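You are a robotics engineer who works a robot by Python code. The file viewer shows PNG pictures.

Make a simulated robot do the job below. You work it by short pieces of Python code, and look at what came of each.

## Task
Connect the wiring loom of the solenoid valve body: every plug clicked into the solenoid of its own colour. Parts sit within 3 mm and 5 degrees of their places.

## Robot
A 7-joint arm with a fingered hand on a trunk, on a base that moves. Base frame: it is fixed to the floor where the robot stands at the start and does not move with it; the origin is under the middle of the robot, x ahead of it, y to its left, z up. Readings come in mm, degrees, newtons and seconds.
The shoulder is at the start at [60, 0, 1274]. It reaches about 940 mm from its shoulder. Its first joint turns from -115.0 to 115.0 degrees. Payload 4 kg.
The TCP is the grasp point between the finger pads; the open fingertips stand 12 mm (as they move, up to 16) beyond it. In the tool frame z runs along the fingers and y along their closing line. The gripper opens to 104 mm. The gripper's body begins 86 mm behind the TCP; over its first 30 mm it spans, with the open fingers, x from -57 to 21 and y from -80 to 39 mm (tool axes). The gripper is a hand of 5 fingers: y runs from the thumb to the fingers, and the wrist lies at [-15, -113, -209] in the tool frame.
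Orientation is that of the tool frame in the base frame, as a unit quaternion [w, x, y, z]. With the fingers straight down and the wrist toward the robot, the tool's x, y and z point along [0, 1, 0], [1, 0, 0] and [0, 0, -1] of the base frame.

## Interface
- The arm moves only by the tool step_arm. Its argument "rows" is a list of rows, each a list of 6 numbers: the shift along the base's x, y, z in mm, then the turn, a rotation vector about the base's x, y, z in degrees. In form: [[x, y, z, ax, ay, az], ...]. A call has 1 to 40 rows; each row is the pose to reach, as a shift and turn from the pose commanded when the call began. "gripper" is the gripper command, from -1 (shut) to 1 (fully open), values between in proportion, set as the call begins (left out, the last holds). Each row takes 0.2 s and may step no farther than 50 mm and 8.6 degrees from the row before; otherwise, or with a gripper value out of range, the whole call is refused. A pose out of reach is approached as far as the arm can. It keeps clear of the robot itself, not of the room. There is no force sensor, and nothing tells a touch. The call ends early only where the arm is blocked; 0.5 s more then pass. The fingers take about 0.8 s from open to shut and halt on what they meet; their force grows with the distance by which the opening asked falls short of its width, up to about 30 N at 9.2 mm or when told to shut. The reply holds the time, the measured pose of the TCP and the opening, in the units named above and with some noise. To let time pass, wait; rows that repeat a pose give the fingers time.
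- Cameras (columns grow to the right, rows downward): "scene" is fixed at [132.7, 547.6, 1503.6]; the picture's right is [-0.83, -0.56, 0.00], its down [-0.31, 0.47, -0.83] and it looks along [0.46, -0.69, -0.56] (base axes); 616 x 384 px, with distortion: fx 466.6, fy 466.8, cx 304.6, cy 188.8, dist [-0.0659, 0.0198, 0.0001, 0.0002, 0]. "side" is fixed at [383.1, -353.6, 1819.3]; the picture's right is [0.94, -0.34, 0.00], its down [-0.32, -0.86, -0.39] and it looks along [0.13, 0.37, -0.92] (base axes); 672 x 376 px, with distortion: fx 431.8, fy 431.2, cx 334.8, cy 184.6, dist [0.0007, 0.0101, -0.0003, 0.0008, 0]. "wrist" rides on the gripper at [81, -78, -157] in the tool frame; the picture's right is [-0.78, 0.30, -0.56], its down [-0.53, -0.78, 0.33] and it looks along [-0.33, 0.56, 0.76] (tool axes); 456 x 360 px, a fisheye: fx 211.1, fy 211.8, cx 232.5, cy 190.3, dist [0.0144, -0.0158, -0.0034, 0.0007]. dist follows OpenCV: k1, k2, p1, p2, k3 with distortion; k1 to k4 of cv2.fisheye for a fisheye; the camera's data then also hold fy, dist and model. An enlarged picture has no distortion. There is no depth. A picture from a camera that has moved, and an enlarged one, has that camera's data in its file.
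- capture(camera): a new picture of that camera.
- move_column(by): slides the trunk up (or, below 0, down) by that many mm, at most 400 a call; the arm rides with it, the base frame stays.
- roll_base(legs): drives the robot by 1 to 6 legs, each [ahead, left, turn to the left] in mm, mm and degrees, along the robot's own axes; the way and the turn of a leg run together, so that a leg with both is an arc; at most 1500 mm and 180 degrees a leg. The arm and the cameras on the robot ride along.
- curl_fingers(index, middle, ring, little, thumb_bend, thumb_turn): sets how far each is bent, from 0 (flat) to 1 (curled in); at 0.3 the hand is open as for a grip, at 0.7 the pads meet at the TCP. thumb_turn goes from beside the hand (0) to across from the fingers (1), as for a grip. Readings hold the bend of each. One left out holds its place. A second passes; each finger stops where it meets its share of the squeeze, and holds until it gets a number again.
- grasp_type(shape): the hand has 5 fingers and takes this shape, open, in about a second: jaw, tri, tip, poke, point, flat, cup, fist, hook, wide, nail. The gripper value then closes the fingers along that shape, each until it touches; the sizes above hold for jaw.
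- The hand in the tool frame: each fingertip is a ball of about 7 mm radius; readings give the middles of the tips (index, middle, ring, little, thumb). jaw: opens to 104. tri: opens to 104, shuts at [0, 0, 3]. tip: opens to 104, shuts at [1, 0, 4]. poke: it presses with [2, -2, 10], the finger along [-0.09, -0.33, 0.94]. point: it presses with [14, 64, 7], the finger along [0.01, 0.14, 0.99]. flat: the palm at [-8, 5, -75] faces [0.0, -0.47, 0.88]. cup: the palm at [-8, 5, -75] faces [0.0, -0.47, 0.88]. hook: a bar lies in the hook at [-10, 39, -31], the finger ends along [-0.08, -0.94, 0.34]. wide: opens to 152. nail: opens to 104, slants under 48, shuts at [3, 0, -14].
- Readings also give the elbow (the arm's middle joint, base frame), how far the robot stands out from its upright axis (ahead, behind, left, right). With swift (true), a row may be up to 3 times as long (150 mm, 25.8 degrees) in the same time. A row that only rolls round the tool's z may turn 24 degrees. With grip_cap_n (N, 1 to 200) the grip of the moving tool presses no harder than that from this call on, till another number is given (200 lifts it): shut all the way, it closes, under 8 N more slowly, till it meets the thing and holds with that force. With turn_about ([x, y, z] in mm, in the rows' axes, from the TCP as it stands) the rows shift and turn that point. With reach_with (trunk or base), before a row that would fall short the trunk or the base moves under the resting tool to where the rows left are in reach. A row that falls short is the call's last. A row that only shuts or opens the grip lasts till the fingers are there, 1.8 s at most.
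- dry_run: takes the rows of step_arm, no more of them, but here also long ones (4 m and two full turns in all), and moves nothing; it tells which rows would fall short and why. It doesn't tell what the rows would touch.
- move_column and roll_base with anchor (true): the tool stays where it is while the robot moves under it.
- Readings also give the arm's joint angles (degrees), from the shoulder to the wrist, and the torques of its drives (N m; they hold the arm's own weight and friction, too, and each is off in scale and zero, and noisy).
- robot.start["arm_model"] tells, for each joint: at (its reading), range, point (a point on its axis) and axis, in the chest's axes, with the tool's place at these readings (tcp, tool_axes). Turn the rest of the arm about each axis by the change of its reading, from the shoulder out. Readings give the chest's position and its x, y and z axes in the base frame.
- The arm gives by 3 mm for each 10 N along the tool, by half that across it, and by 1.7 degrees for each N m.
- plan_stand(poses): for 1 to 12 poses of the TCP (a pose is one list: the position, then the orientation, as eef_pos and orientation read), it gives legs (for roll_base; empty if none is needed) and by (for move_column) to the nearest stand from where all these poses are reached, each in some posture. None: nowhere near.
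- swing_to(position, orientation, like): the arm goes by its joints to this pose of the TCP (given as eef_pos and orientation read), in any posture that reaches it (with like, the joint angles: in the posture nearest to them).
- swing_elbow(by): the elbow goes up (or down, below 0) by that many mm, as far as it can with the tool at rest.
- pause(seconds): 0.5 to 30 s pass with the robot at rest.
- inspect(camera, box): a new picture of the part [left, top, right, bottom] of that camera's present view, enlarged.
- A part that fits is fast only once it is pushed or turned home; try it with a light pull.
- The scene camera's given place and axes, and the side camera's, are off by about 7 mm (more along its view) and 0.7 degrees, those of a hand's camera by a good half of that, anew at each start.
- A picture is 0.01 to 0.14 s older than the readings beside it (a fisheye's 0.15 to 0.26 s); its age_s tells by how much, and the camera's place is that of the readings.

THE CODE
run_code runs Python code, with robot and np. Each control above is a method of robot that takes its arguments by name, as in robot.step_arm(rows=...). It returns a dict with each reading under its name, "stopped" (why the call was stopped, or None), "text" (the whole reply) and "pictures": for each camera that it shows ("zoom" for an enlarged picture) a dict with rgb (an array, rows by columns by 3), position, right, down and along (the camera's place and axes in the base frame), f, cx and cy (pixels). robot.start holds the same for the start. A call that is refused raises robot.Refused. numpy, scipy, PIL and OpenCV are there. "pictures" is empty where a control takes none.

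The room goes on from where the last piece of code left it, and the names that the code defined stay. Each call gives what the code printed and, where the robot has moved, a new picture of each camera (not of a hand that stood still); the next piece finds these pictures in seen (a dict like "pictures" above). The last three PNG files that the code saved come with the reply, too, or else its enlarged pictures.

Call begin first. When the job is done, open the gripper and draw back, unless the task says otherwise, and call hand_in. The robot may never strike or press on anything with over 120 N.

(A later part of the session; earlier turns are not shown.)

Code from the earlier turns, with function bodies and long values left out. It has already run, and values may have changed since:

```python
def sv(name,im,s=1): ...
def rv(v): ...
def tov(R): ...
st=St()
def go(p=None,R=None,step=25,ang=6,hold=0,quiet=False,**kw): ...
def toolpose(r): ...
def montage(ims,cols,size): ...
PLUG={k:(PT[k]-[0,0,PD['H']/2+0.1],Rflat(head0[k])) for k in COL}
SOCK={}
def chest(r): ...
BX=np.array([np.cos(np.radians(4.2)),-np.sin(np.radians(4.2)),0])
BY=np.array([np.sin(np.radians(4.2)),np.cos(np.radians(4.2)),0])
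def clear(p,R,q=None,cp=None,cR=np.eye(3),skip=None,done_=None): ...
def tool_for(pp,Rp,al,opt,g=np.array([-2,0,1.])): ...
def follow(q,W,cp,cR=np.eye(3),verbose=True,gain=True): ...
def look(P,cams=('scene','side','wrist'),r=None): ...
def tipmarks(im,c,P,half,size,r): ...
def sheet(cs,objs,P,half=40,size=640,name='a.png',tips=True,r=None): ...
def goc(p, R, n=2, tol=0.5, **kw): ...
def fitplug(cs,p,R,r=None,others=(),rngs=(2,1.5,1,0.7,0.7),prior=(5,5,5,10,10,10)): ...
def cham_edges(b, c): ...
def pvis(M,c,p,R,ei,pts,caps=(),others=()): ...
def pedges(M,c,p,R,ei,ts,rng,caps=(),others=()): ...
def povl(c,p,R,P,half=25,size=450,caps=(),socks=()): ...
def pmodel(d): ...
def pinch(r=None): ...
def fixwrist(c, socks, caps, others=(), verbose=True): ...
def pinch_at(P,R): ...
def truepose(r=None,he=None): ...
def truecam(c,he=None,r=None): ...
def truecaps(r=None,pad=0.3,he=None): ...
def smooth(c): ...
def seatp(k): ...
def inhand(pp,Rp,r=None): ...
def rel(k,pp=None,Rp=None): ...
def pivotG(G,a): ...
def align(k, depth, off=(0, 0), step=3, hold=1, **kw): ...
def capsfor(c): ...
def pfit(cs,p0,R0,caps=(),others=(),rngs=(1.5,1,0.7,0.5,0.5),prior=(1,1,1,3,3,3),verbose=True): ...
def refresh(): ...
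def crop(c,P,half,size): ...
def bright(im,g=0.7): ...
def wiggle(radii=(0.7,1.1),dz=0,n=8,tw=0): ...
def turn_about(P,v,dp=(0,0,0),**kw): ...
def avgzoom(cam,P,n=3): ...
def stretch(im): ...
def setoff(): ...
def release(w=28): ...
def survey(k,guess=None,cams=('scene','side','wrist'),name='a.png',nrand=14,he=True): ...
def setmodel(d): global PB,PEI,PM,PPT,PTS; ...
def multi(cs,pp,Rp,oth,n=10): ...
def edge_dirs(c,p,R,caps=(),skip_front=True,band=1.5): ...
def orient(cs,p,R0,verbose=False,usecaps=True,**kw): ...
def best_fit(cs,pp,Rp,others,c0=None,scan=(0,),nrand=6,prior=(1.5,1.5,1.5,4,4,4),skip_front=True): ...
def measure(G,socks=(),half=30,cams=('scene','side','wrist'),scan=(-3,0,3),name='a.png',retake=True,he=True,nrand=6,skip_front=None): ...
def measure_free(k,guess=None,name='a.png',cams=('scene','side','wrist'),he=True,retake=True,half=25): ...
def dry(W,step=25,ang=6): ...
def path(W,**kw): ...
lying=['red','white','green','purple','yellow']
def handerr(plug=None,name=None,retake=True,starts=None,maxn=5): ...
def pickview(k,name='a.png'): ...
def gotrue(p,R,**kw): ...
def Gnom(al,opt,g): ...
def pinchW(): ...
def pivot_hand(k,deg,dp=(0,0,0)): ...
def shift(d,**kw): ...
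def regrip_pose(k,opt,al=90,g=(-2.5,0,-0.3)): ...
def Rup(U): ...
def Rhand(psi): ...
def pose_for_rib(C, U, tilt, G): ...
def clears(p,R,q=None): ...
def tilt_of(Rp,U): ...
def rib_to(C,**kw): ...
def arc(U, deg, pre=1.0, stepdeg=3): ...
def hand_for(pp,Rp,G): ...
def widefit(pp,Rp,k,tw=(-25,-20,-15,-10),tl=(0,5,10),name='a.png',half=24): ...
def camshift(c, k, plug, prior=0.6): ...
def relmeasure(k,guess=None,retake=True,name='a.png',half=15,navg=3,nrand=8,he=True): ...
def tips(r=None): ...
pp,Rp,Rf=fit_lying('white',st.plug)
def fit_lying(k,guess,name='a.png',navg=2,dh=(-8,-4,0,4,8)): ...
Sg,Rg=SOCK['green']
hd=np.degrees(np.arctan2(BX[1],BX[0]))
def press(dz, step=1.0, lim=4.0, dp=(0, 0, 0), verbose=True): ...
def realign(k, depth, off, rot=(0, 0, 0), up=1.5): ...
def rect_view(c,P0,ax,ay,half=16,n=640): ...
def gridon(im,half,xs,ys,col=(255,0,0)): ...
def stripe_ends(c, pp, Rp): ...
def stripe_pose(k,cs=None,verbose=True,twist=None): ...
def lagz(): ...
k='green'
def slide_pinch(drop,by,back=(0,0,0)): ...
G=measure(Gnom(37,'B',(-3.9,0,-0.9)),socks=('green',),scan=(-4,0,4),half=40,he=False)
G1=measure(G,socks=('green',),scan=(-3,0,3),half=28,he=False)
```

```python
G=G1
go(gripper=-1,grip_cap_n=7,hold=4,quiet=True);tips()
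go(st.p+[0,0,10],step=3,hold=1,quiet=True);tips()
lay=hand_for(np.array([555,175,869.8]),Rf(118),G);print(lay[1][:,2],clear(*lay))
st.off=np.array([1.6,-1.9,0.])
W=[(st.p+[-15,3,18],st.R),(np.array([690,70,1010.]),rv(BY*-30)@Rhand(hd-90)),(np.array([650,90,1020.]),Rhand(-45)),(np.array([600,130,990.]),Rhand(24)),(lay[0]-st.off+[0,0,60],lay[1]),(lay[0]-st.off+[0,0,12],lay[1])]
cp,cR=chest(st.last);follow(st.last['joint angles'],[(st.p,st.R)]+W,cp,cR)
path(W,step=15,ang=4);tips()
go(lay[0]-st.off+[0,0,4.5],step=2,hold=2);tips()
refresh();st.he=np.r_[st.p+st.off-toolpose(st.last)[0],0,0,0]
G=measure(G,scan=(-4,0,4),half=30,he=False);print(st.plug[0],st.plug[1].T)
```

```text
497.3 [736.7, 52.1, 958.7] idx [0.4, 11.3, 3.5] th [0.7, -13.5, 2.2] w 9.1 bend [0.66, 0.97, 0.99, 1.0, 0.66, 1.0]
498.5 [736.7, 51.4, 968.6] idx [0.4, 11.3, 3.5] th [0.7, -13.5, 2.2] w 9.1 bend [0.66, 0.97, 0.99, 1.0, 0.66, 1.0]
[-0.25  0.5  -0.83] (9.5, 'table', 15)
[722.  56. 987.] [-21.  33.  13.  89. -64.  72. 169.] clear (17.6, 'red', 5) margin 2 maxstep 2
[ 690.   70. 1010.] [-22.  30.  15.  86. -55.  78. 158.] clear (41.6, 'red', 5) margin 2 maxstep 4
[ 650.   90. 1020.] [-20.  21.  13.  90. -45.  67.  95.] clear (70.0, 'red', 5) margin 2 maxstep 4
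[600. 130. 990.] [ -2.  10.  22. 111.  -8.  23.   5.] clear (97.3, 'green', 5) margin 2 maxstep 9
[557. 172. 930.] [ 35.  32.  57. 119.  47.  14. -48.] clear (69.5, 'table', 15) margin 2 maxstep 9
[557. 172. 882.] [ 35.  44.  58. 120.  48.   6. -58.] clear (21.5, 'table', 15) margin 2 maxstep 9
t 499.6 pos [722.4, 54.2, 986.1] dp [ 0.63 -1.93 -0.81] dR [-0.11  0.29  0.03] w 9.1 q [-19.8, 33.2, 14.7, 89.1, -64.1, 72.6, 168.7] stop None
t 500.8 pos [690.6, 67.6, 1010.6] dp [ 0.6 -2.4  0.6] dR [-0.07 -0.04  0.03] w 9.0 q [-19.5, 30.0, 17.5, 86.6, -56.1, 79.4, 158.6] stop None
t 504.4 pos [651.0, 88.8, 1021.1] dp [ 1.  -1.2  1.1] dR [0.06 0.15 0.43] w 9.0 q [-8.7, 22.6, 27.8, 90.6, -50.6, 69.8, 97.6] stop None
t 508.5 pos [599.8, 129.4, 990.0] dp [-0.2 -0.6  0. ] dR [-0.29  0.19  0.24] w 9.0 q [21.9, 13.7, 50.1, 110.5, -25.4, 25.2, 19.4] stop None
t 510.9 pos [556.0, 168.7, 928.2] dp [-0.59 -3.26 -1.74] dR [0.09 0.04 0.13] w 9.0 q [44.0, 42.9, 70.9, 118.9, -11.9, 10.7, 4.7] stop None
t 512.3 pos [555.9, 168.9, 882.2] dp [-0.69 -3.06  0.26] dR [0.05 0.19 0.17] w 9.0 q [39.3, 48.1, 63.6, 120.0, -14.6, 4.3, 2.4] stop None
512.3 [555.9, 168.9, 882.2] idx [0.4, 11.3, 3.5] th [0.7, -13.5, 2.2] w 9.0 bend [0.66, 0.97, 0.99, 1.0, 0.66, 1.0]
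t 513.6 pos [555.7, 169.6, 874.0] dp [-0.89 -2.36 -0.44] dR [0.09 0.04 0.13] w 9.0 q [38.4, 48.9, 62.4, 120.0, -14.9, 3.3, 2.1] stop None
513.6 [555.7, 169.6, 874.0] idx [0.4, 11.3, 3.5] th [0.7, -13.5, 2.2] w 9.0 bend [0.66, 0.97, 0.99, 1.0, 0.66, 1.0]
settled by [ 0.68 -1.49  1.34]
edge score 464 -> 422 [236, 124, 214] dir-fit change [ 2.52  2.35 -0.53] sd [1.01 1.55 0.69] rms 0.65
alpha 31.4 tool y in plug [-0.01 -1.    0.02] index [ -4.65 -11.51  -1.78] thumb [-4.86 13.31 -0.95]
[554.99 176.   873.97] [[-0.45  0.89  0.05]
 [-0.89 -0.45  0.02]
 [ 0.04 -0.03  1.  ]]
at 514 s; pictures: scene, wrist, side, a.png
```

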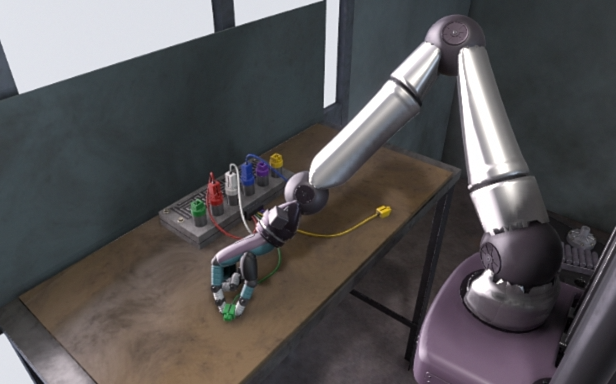

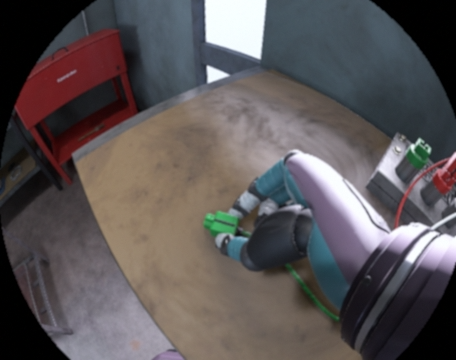

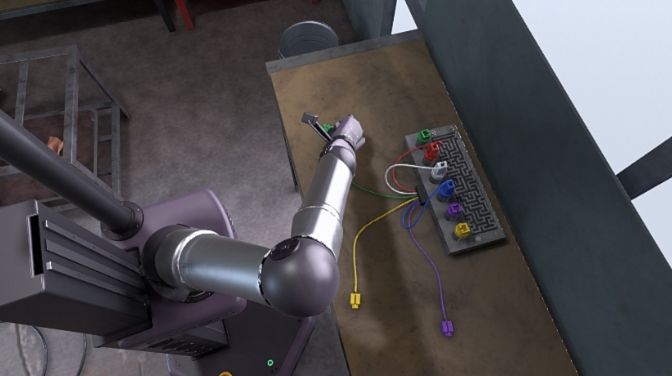

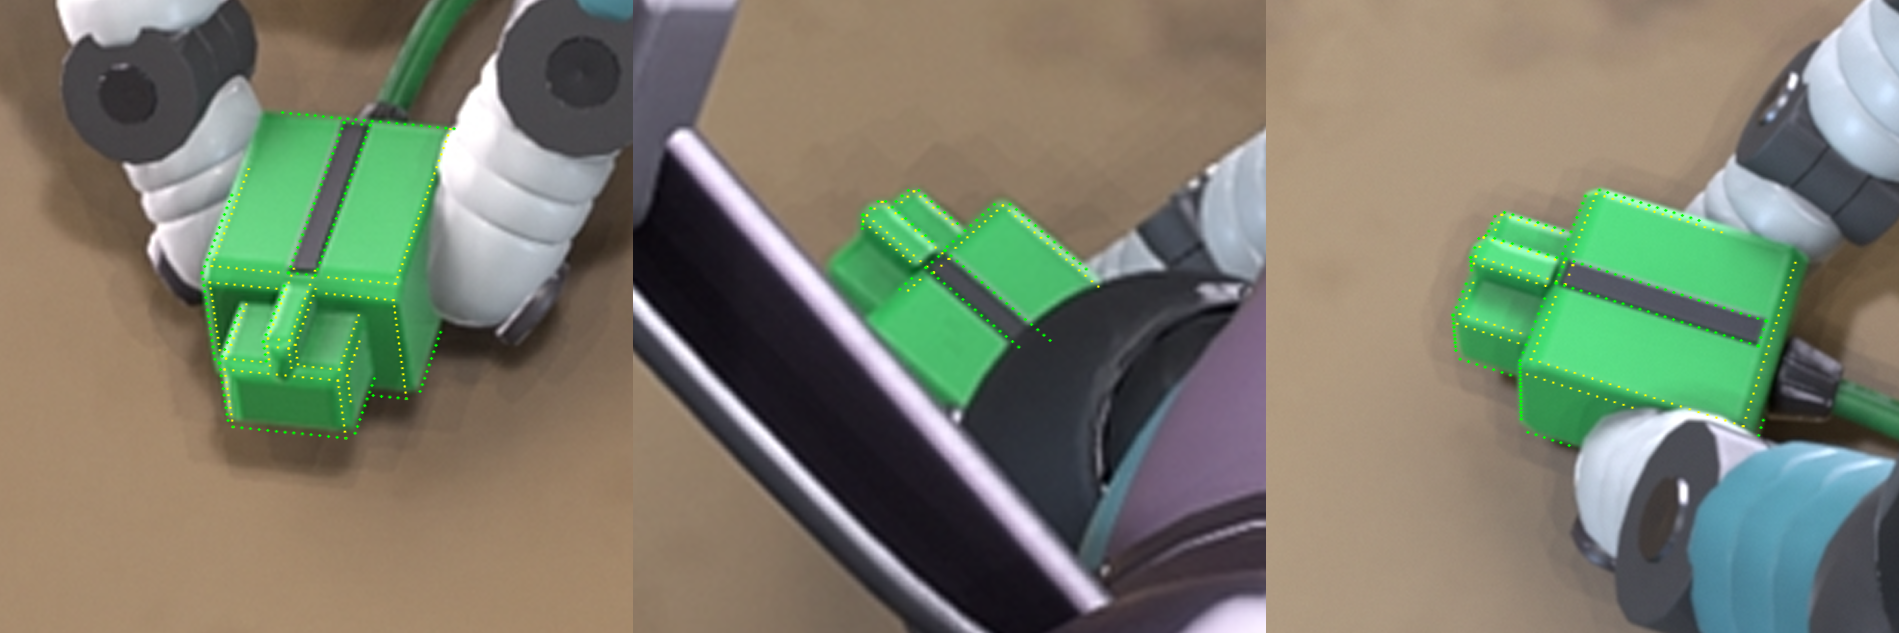

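```python
go(st.p+[0,0,-1.0],hold=1,quiet=True)
release(33);go(hold=4,quiet=True);tips()
PLUG[k]=fit_lying(k,(st.plug[0],Rf(117)),name='b.png');lying.append(k)
st.he=np.r_[st.p+st.off-toolpose(st.last)[0],0,0,0]
G=pickview(k)
```

```text
soft [1.0, 10.1, 5.5] [0.9, -15.6, 4.1] 7.3
open [-0.5, 25.5, 3.7] [0.8, -24.1, 2.6] 37.0
522.4 [556.3, 170.0, 873.0] idx [0.5, 24.9, 3.5] th [0.8, -24.1, 2.6] w 37.2 bend [0.56, 0.94, 0.96, 0.97, 0.57, 1.0]
score 227.220458205252 [257, 112] [553.82 175.91 869.78] heading 102.93128345657146 [[-0.22  0.97  0.  ]
 [-0.97 -0.22 -0.  ]
 [-0.   -0.    1.  ]]
settled by [ 0.5  -0.82  0.96]
hand err [ 0.97  0.08  0.82 -0.02  0.01  0.06] sd [0.33 0.38 1.  ] score 130 of [('greenL', 226)] true-cmd [ 1.18 -2.69  1.34]
alpha 33.5 tool y in plug [ 0.23 -0.97 -0.  ] index [  0.77 -26.     2.25] thumb [-10.92  21.58   3.4 ]
at 523 s; pictures: scene, wrist, side, b.png, a.png
```

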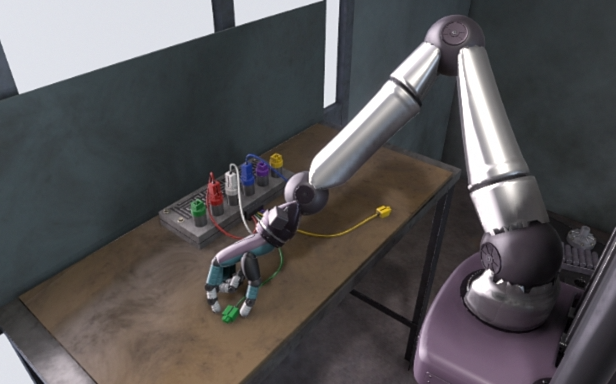

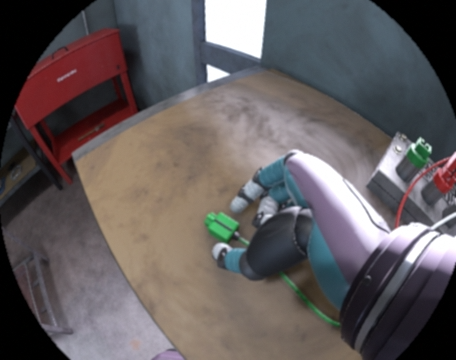

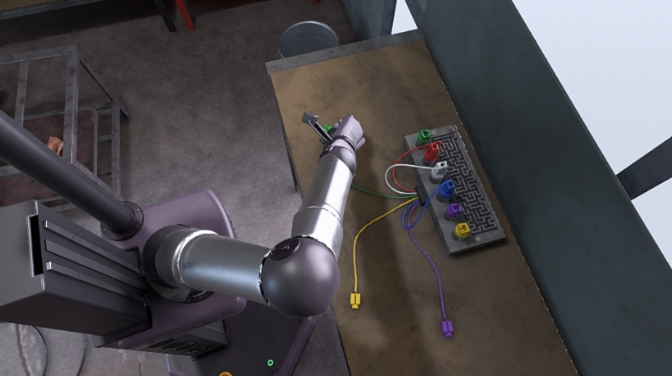

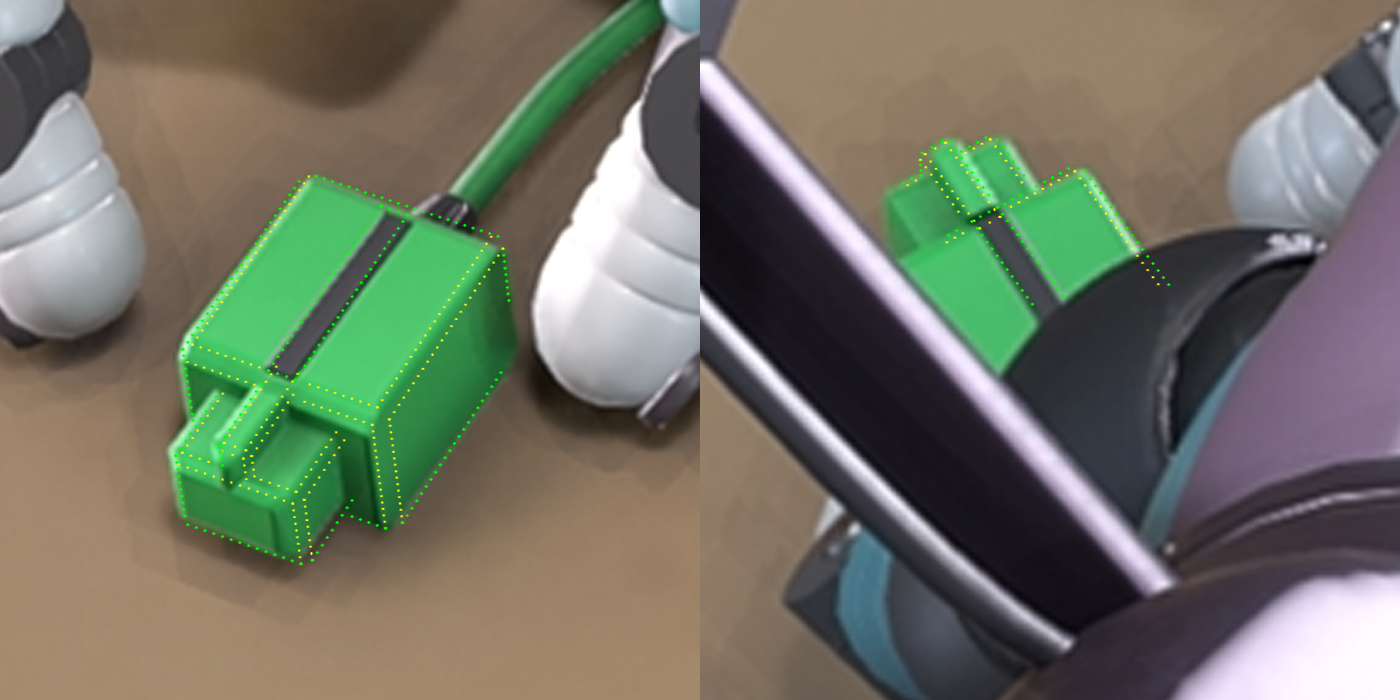

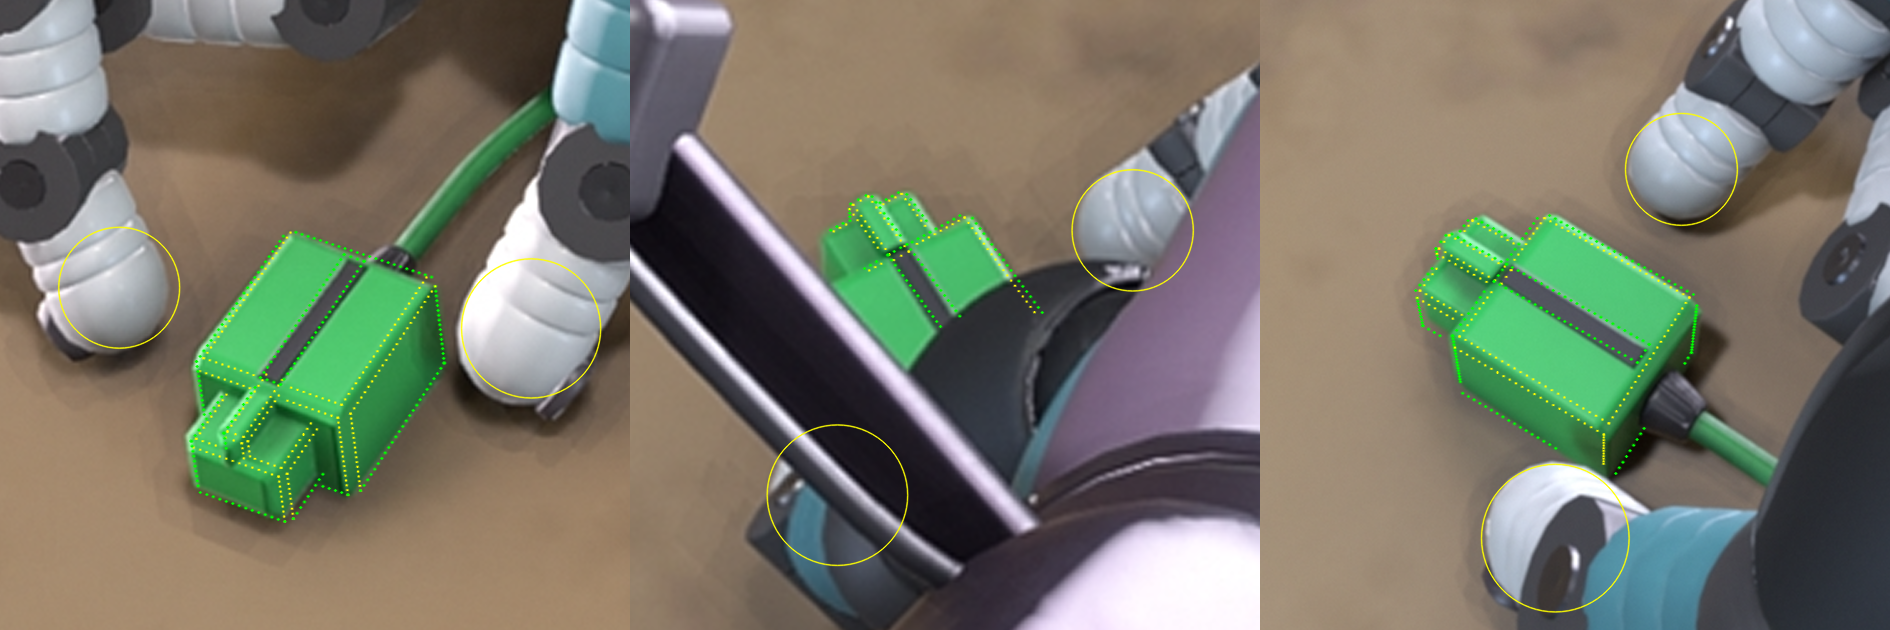

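```python
PLUG[k]=fit_lying(k,(PLUG[k][0]+[0.5,0,0],Rf(101)),name='b.png',dh=(-2,0,2))
g=np.array([-4.6,0,1.0]);pk=tool_for(*PLUG[k],38,'B',g)
st.off=np.array([1.2,-2.5,0.0])
go(st.p+[0,0,2.5],hold=0,quiet=True)
go(pk[0]-st.off+[0,0,2.5],pk[1],step=2,ang=2.5,hold=1)
go(pk[0]-st.off,step=1.3,hold=2)
st.he=np.r_[st.p+st.off-toolpose(st.last)[0],0,0,0]
G=pickview(k)
```

```text
score 266.3013745430301 [266, 117] [553.41 176.11 869.77] heading 98.71968099258845 [[-0.15  0.99 -0.  ]
 [-0.99 -0.15 -0.  ]
 [-0.    0.    1.  ]]
t 525.6 pos [554.0, 170.0, 875.3] dp [-0.27 -1.79 -0.65] dR [-0.52  0.03  0.31] w 34.7 q [32.0, 39.9, 55.4, 128.2, -2.8, -14.8, 10.9] stop None
t 526.5 pos [553.4, 171.5, 874.0] dp [-0.87 -0.29  0.55] dR [-0.52  0.03  0.31] w 34.5 q [31.6, 40.1, 55.0, 128.2, -2.8, -15.1, 10.8] stop None
settled by [ 0.8  -2.12  1.34]
hand err [ 0.93  1.15 -0.5   0.06  0.1  -0.12] sd [0.18 0.16 0.43] score 302 of [('greenL', 246), ('greenS', 157)] true-cmd [ 0.86 -1.25  1.38]
alpha 37.6 tool y in plug [ 0. -1. -0.] index [ -3.62 -24.54   2.14] thumb [-3.2  23.06  3.61]
at 527 s; pictures: scene, wrist, side, b.png, a.png
```

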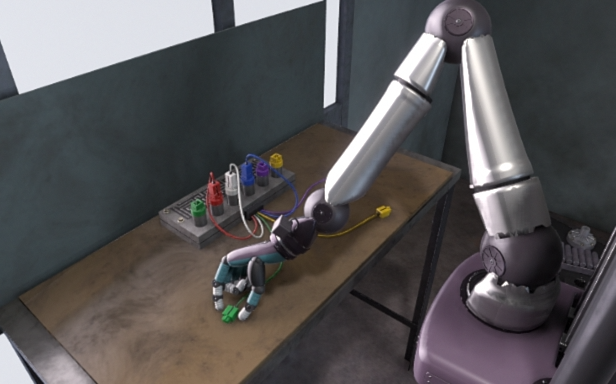

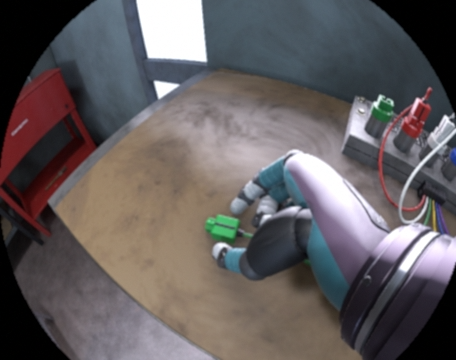

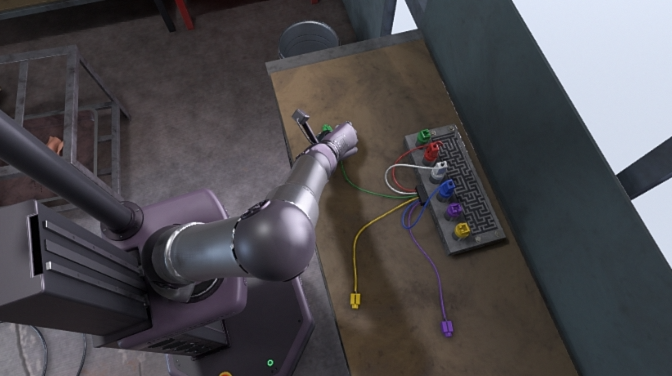

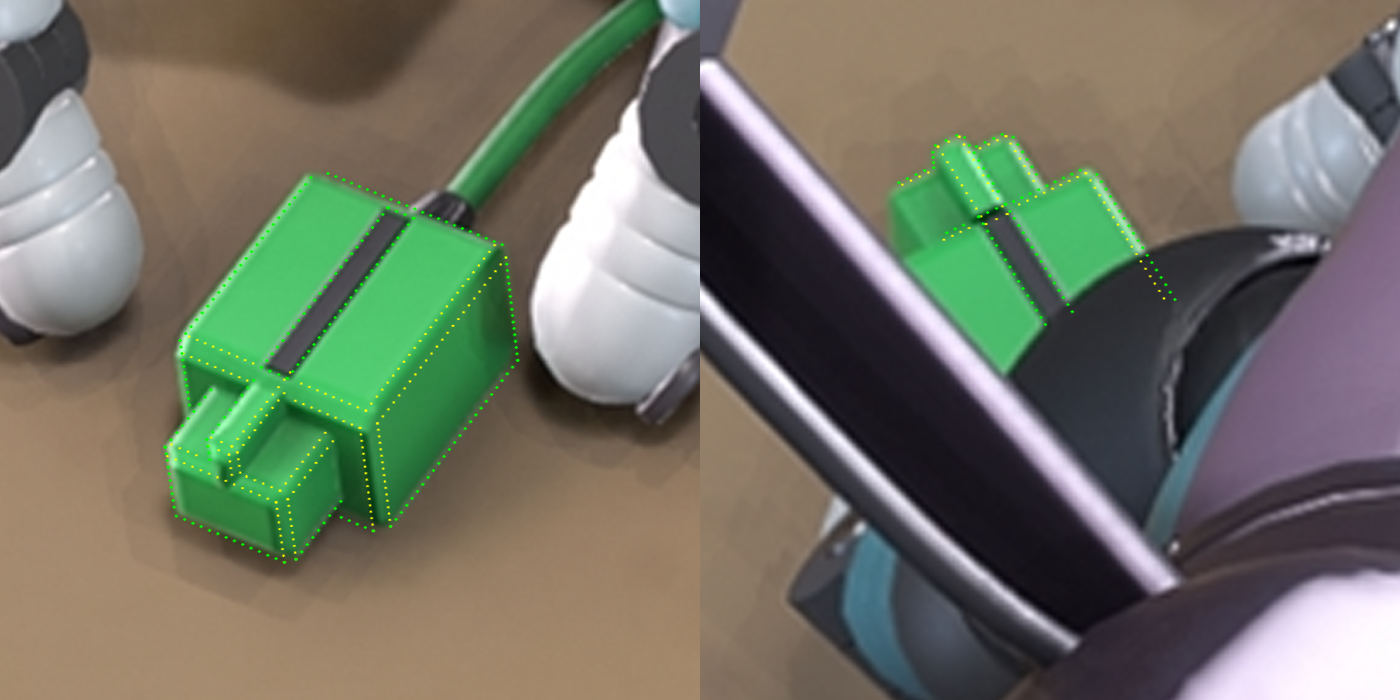

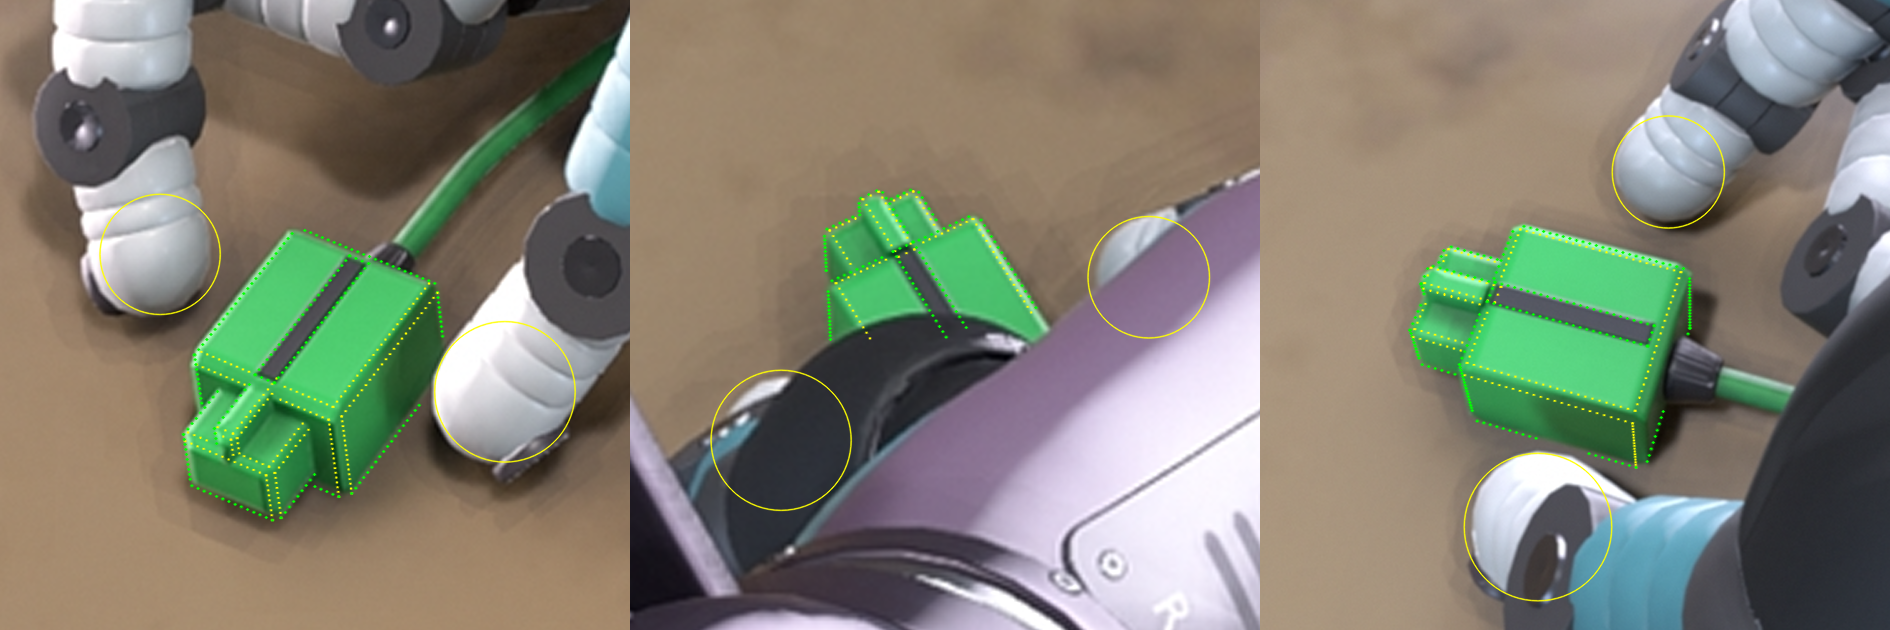

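```python
go(st.p+[0,0,-1.0]-PLUG[k][1][:,0]*0.9,hold=2,quiet=True)
go(gripper=-1,grip_cap_n=9,hold=6);tips()
lying.remove(k)
go(st.p+[0,0,15]-PLUG[k][1][:,0]*3,step=4,hold=1);tips()
G=Gnom(37,'B',(-4.2,0,1.6))
rest=hand_for(Sg+BX*0.5+[0,0,7.65],Rf(hd),G)
st.off=np.array([2.0,-2.3,-0.1])
W=[(st.p+[10,-20,60],st.R),(np.array([600,115,1000.]),Rhand(10)),(np.array([650,80,1030.]),Rhand(-45)),(np.array([690,65,1010.]),rv(BY*-30)@Rhand(hd-90)),(rest[0]-st.off-BX*10+[0,0,25],rest[1])]
cp,cR=chest(st.last);dry(W)
path(W[:2],step=20,ang=4)
```

```text
t 529.6 pos [554.8, 169.9, 874.4] dp [ 0.4  -1.    1.95] dR [0.07 0.05 0.13] w 11.5 q [32.3, 40.8, 55.5, 128.2, -3.3, -15.2, 10.8] stop None
529.6 [554.8, 169.9, 874.4] idx [0.1, 13.1, 3.6] th [0.4, -16.2, 2.9] w 11.5 bend [0.64, 0.98, 1.0, 1.0, 0.64, 1.0]
t 531.0 pos [553.7, 166.3, 887.4] dp [-1.16 -1.63 -0.05] dR [-0.11  0.06  0.05] w 13.1 q [34.8, 38.6, 57.9, 128.3, -3.1, -12.7, 11.8] stop None
531.0 [553.7, 166.3, 887.4] idx [0.7, 13.2, 4.4] th [0.4, -16.2, 2.9] w 13.1 bend [0.64, 0.99, 1.0, 1.0, 0.63, 1.0]
every row is in reach
fingertips at the last pose, as now bent (base frame): [[731.0, 39.0, 983.0], [688.0, 58.0, 1027.0], [671.0, 61.0, 1024.0], [659.0, 63.0, 1021.0], [733.0, 68.0, 986.0]]
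t 532.4 pos [564.7, 146.2, 946.7] dp [-0.16 -1.73 -0.75] dR [-0.11  0.06  0.05] w 13.1 q [49.2, 32.8, 71.3, 125.8, -3.2, -0.2, 14.2] stop None
t 535.0 pos [600.5, 113.5, 1000.4] dp [ 0.5 -1.5  0.4] dR [-0.18  0.15 -0.02] w 13.1 q [10.0, 9.5, 38.1, 111.0, -32.9, 29.3, 40.2] stop None
at 535 s; pictures: scene, wrist, side
```

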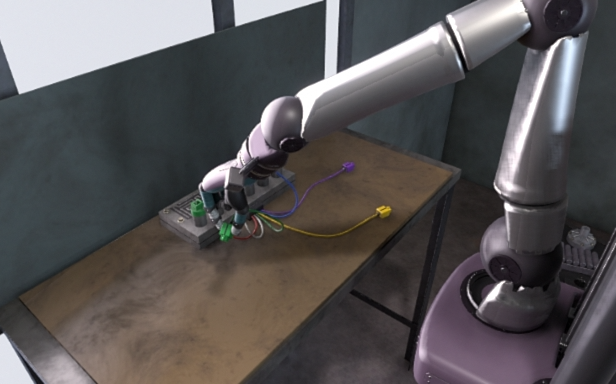

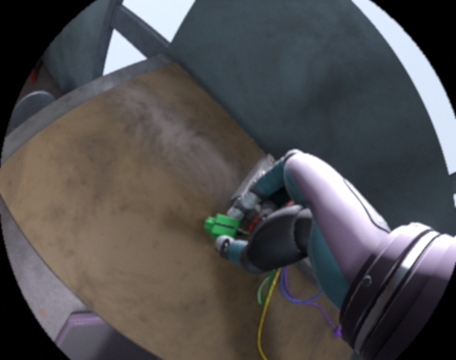

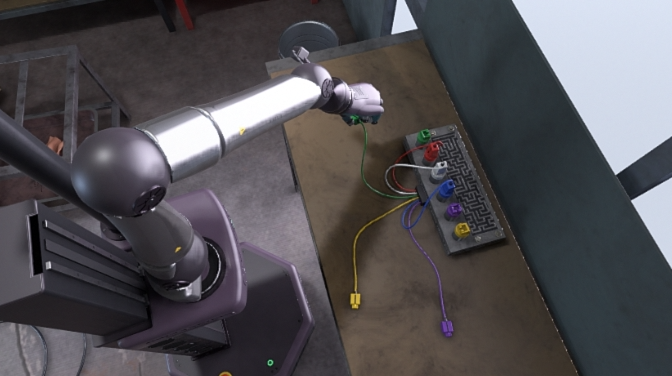

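```python
path(W[2:],step=20,ang=4)
go(rest[0]-st.off+[0,0,15],step=5,hold=0);go(st.p+[0,0,-10],step=3,hold=2);tips()
refresh();st.he=np.r_[st.p+st.off-toolpose(st.last)[0],0,0,0]
G=measure(G,socks=('green',),scan=(-4,0,3),half=40,he=False)
print('bottom of plug over rim at pinch',(st.plug[0]+st.plug[1]@[-4,0,-7.65])[2]-Sg[2])
```

```text
t 538.5 pos [649.6, 78.2, 1030.3] dp [-0.4 -1.8  0.3] dR [-0.03  0.36  0.18] w 13.1 q [-9.4, 21.0, 25.2, 90.6, -48.6, 69.3, 95.1] stop None
t 542.8 pos [689.9, 62.7, 1009.6] dp [-0.1 -2.3 -0.4] dR [-0.13 -0.04  0.25] w 14.6 q [-20.2, 29.2, 15.6, 87.4, -55.4, 78.1, 157.8] stop None
t 544.1 pos [729.2, 52.3, 986.3] dp [ 0.22 -1.   -1.23] dR [0.15 0.12 0.14] w 14.7 q [-20.7, 33.4, 12.3, 87.4, -61.9, 71.5, 165.6] stop None
t 545.1 pos [738.3, 49.9, 977.7] dp [-0.65 -2.67  0.17] dR [0.05 0.13 0.1 ] w 12.6 q [-20.6, 35.3, 11.7, 86.1, -62.4, 70.8, 165.7] stop None
t 546.4 pos [738.9, 50.5, 967.5] dp [-0.05 -2.07 -0.03] dR [0.05 0.13 0.1 ] w 12.6 q [-20.8, 36.2, 11.4, 86.5, -62.8, 70.0, 166.9] stop None
546.4 [738.9, 50.5, 967.5] idx [0.5, 13.6, 3.2] th [1.2, -15.4, 3.2] w 12.6 bend [0.64, 0.99, 1.0, 1.0, 0.64, 1.0]
settled by [ 0.18 -0.59  0.25]
scene hidden by arm
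edge score 264 -> 260 [180, 201] dir-fit change [ 1.41  0.65 -0.32] sd [4.11 1.16 0.5 ] rms 0.05
alpha 35.7 tool y in plug [-0.02 -1.    0.03] index [ -4.07 -14.21   2.35] thumb [-3.04 14.78  1.86]
nose tip in socket frame (depth, w, u) [-13.19   0.14  18.66] turn about (n,w,u) [  0.51 -91.29   2.32]
bottom of plug over rim at pinch 5.023095350982089
at 546 s; pictures: scene, wrist, side, a.png
```

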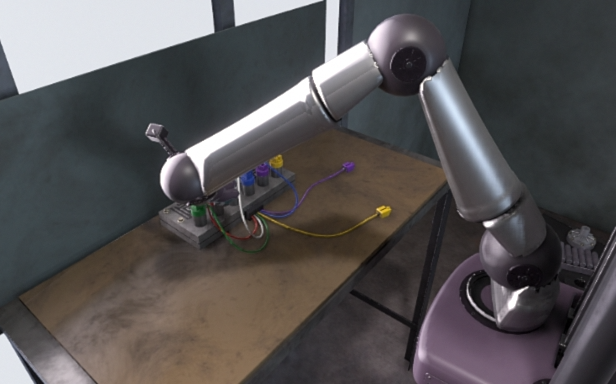

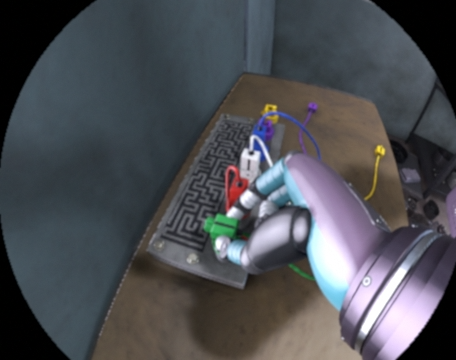

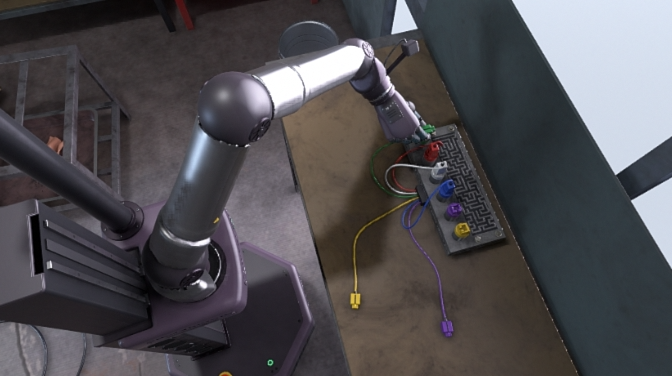

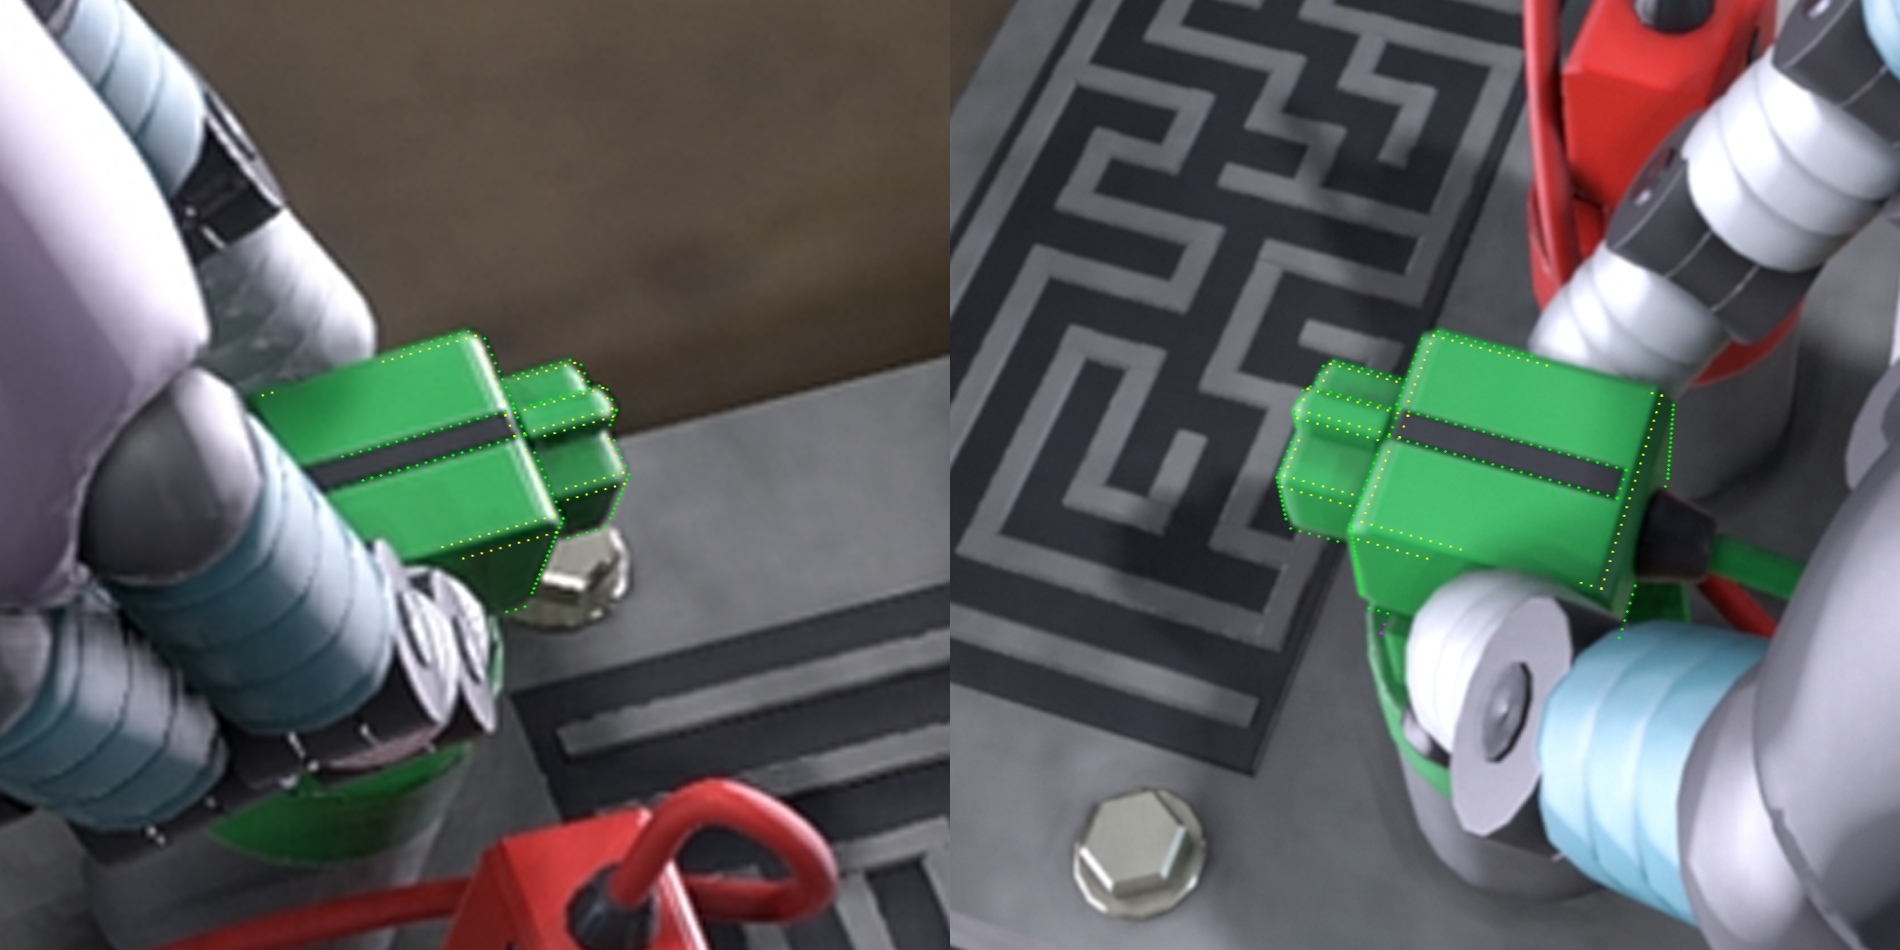

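```python
def slide_pinch(drop,by,back=(0,0,0)):
    go(st.p+[0,0,-drop-0.2],step=1.5,hold=1,quiet=True)
    for cap in (5,2.5): go(gripper=-1,grip_cap_n=cap,hold=3,quiet=True)
    go(st.p+[0,0,-by]+np.array(back),step=0.7,hold=3);tips()
    go(gripper=-1,grip_cap_n=1.5,hold=3,quiet=True);tips()
    go(gripper=-1,grip_cap_n=9,hold=4,quiet=True);tips()
    go(st.p+[0,0,9],step=3,hold=2);tips()
slide_pinch(5.0,2.3,-BX*0.6)
refresh();st.he=np.r_[st.p+st.off-toolpose(st.last)[0],0,0,0]
G=measure(Gnom(36,'B',(-4,0,0)),socks=('green',),scan=(-4,0,4),half=40,he=False)
```

```text
t 551.1 pos [737.4, 52.6, 961.4] dp [-0.95 -0.01  1.37] dR [0.01 0.02 0.21] w 12.4 q [-20.0, 37.0, 12.7, 86.8, -64.0, 70.1, 168.2] stop None
551.1 [737.4, 52.6, 961.4] idx [1.0, 13.7, 5.3] th [1.2, -15.4, 3.2] w 12.4 bend [0.63, 0.97, 0.98, 0.99, 0.64, 1.0]
552.4 [737.4, 52.4, 961.2] idx [1.0, 13.7, 5.3] th [0.7, -17.5, 3.3] w 13.3 bend [0.63, 0.95, 0.97, 0.98, 0.63, 1.0]
553.5 [737.4, 52.5, 961.0] idx [0.6, 13.2, 4.0] th [0.5, -15.6, 2.8] w 12.9 bend [0.64, 1.0, 1.0, 1.0, 0.64, 1.0]
t 554.6 pos [739.1, 50.8, 969.5] dp [ 0.75 -1.81  0.47] dR [-0.1   0.13  0.18] w 12.3 q [-19.9, 36.3, 12.7, 86.3, -63.4, 70.6, 167.0] stop None
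554.6 [739.1, 50.8, 969.5] idx [0.4, 14.5, 5.3] th [0.4, -16.4, 2.5] w 12.3 bend [0.63, 0.99, 1.0, 1.0, 0.64, 1.0]
settled by [-0.45 -0.6   0.05]
scene hidden by arm
edge score 289 -> 278 [188, 222] dir-fit change [ 2.25  0.83 -0.32] sd [3.89 1.05 0.46] rms 0.21
alpha 36.5 tool y in plug [-0.04 -1.    0.03] index [ -3.5  -15.1   -0.32] thumb [-3.97 15.89  1.08]
nose tip in socket frame (depth, w, u) [-15.22   0.53  18.26] turn about (n,w,u) [ -0.59 -90.35   3.17]
at 555 s; pictures: scene, wrist, side, a.png
```

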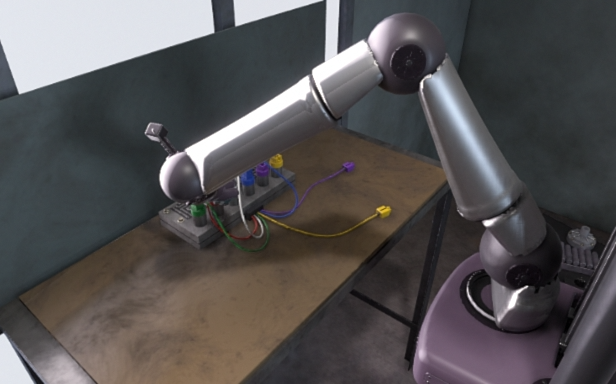

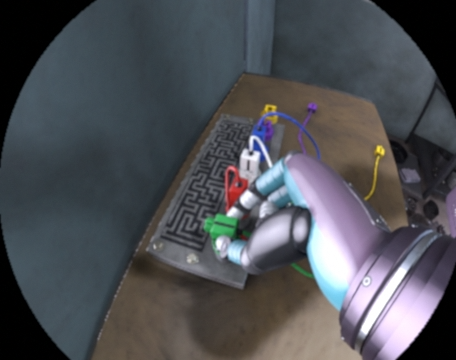

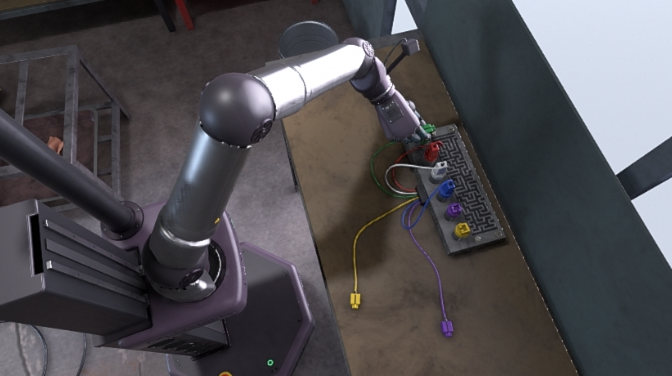

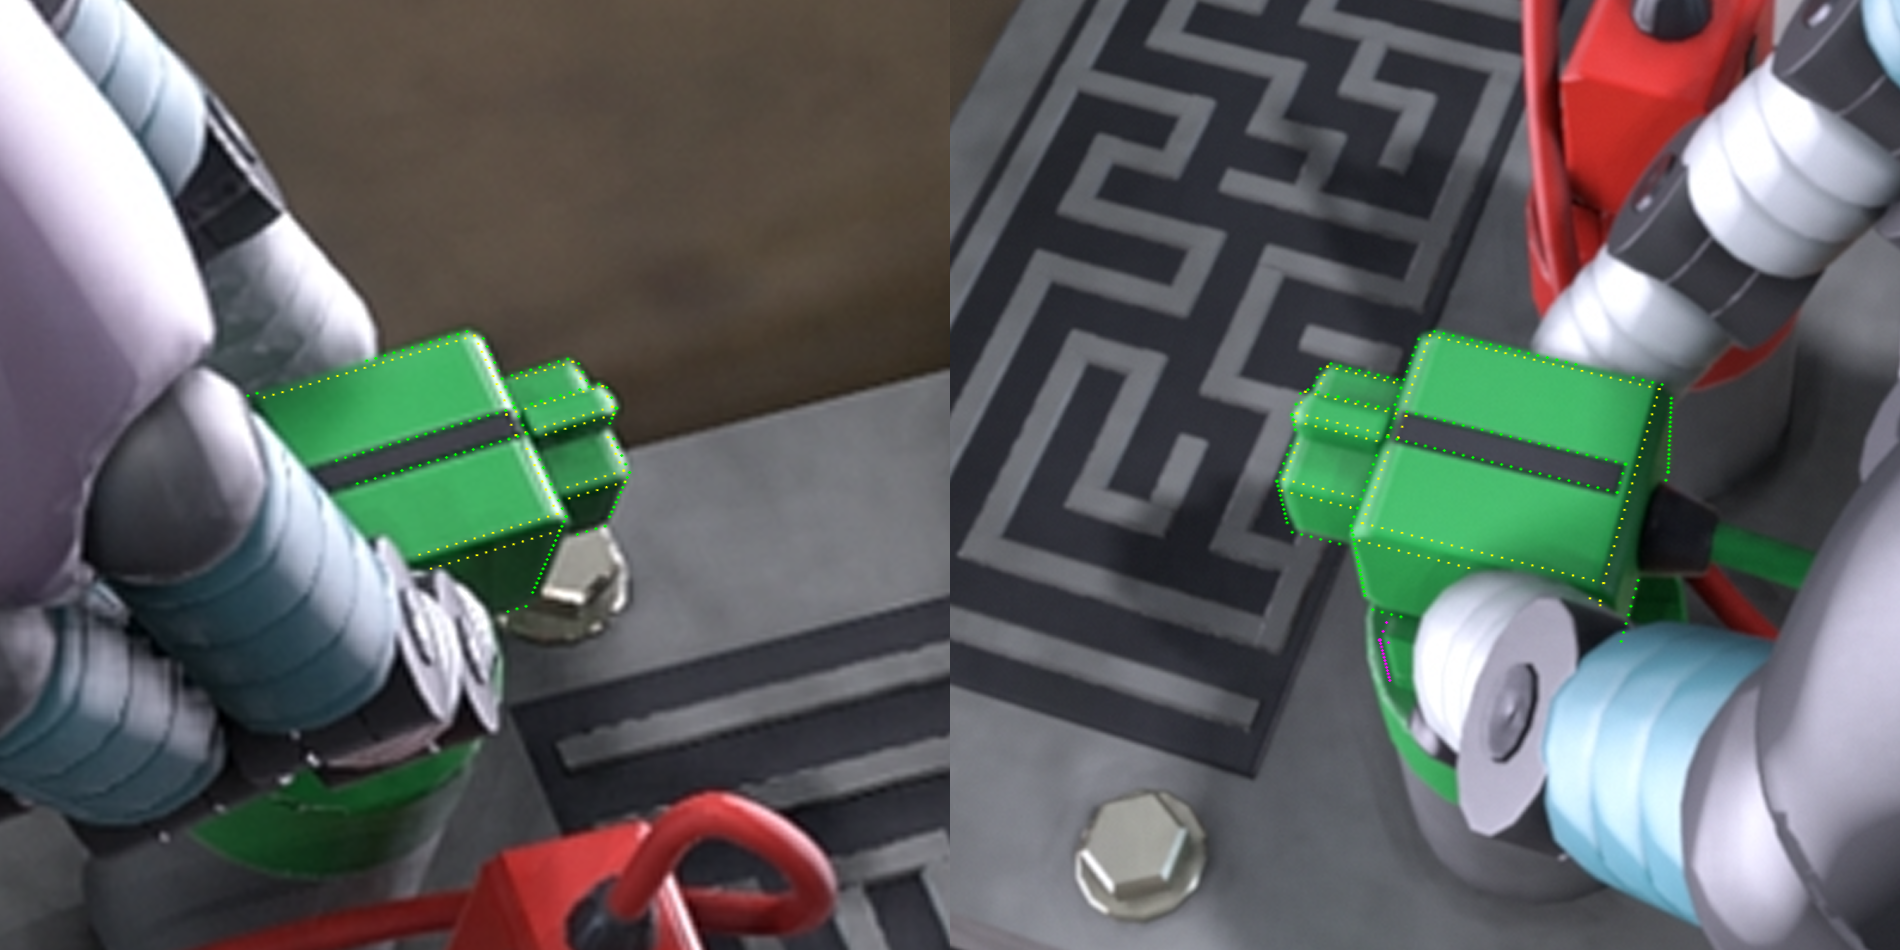

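```python
import inspect as _ins
S,Rs=SOCK['green'];k='green'
Cw=Sg-BX*7.52+BY*3+np.array([0,0,-5.]); pv=pose_for_rib(Cw,BX,46,G)
W=[(st.p+np.array([-12,3,18.]),st.R),(pv[0]-st.off-BX*18+np.array([0,0,28.]),pv[1]),(pv[0]-st.off-BX*8+np.array([0,0,5.]),pv[1])]
print(W[-1][0],tov(pv[1]@st.R.T))
print(dry(W))
```

```text
[708.91  58.42 964.86] [ 0.92 44.53 -1.51]
every row is in reach
fingertips at the last pose, as now bent (base frame): [[707.0, 43.0, 960.0], [709.0, 63.0, 1021.0], [693.0, 66.0, 1030.0], [682.0, 68.0, 1038.0], [710.0, 73.0, 961.0]]
None
at 555 s; pictures: scene, wrist, side
```

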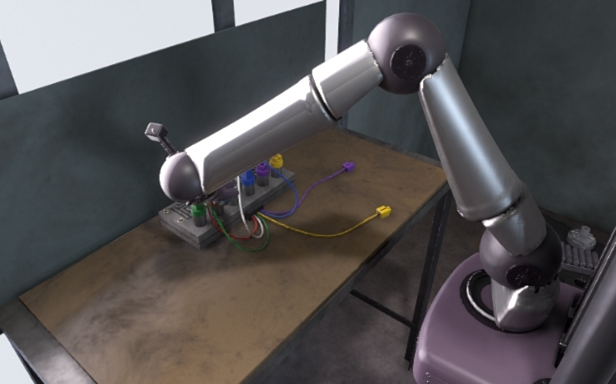

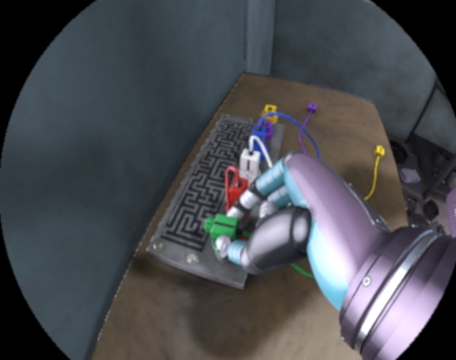

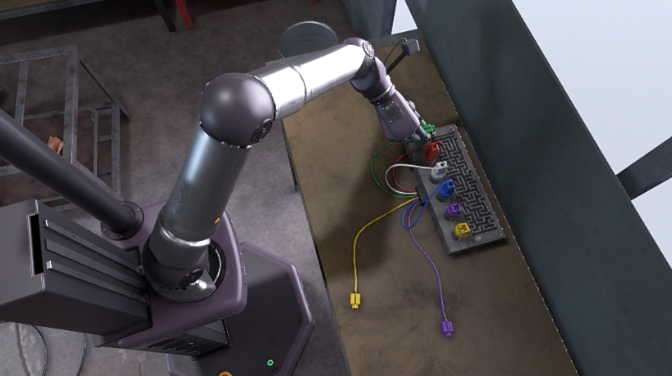

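```python
path(W,step=8,ang=4)
G=measure(G,socks=('green',),half=34)
print(G);tips()
```

```text
t 555.8 pos [725.6, 53.9, 986.5] dp [-0.75 -1.71 -0.53] dR [0.01 0.13 0.21] w 12.3 q [-20.5, 33.5, 13.1, 87.6, -62.3, 72.0, 166.2] stop None
t 558.7 pos [698.0, 57.5, 988.1] dp [-0.93 -1.65  0.24] dR [0.21 0.33 0.15] w 12.5 q [-15.4, 49.1, 18.8, 53.6, -43.0, 107.6, 121.1] stop None
t 559.9 pos [709.8, 57.5, 964.1] dp [ 0.89 -0.92 -0.76] dR [0.21 0.44 0.14] w 12.5 q [-15.5, 52.0, 18.1, 52.2, -43.2, 105.9, 121.3] stop None
settled by [ 0.33 -1.64  0.03]
hand err [ 0.25  0.81  1.87  0.04 -0.01 -0.07] sd [0.22 0.3  0.44] score 331 of [('greenS', 136), ('redP', 64), ('whiteP', 76), ('purpleS', 128), ('blueP', 75)] true-cmd [ 1.47 -1.75  1.14]
edge score 214 -> 198 [87, 220] dir-fit change [-0.96 -4.46  2.74] sd [0.6  1.26 0.49] rms 0.59
alpha 34.1 tool y in plug [-0.05 -1.    0.01] index [ -4.06 -14.68   0.42] thumb [-3.31 15.94  2.84]
nose tip in socket frame (depth, w, u) [  4.97   3.45 -21.32] turn about (n,w,u) [ -1.17 -47.98   0.26]
(array([ 3.05, -0.35,  7.44]), array([[ 0.83, -0.03,  0.56],
       [-0.05, -1.  ,  0.01],
       [ 0.56, -0.03, -0.83]]))
559.9 [710.1295032296264, 55.859961492184354, 964.1343383180476] idx [0.4, 14.5, 5.3] th [1.4, -16.1, 2.7] w 12.5 bend [0.63, 0.99, 1.0, 1.0, 0.64, 1.0]
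at 560 s; pictures: scene, wrist, side, a.png
```

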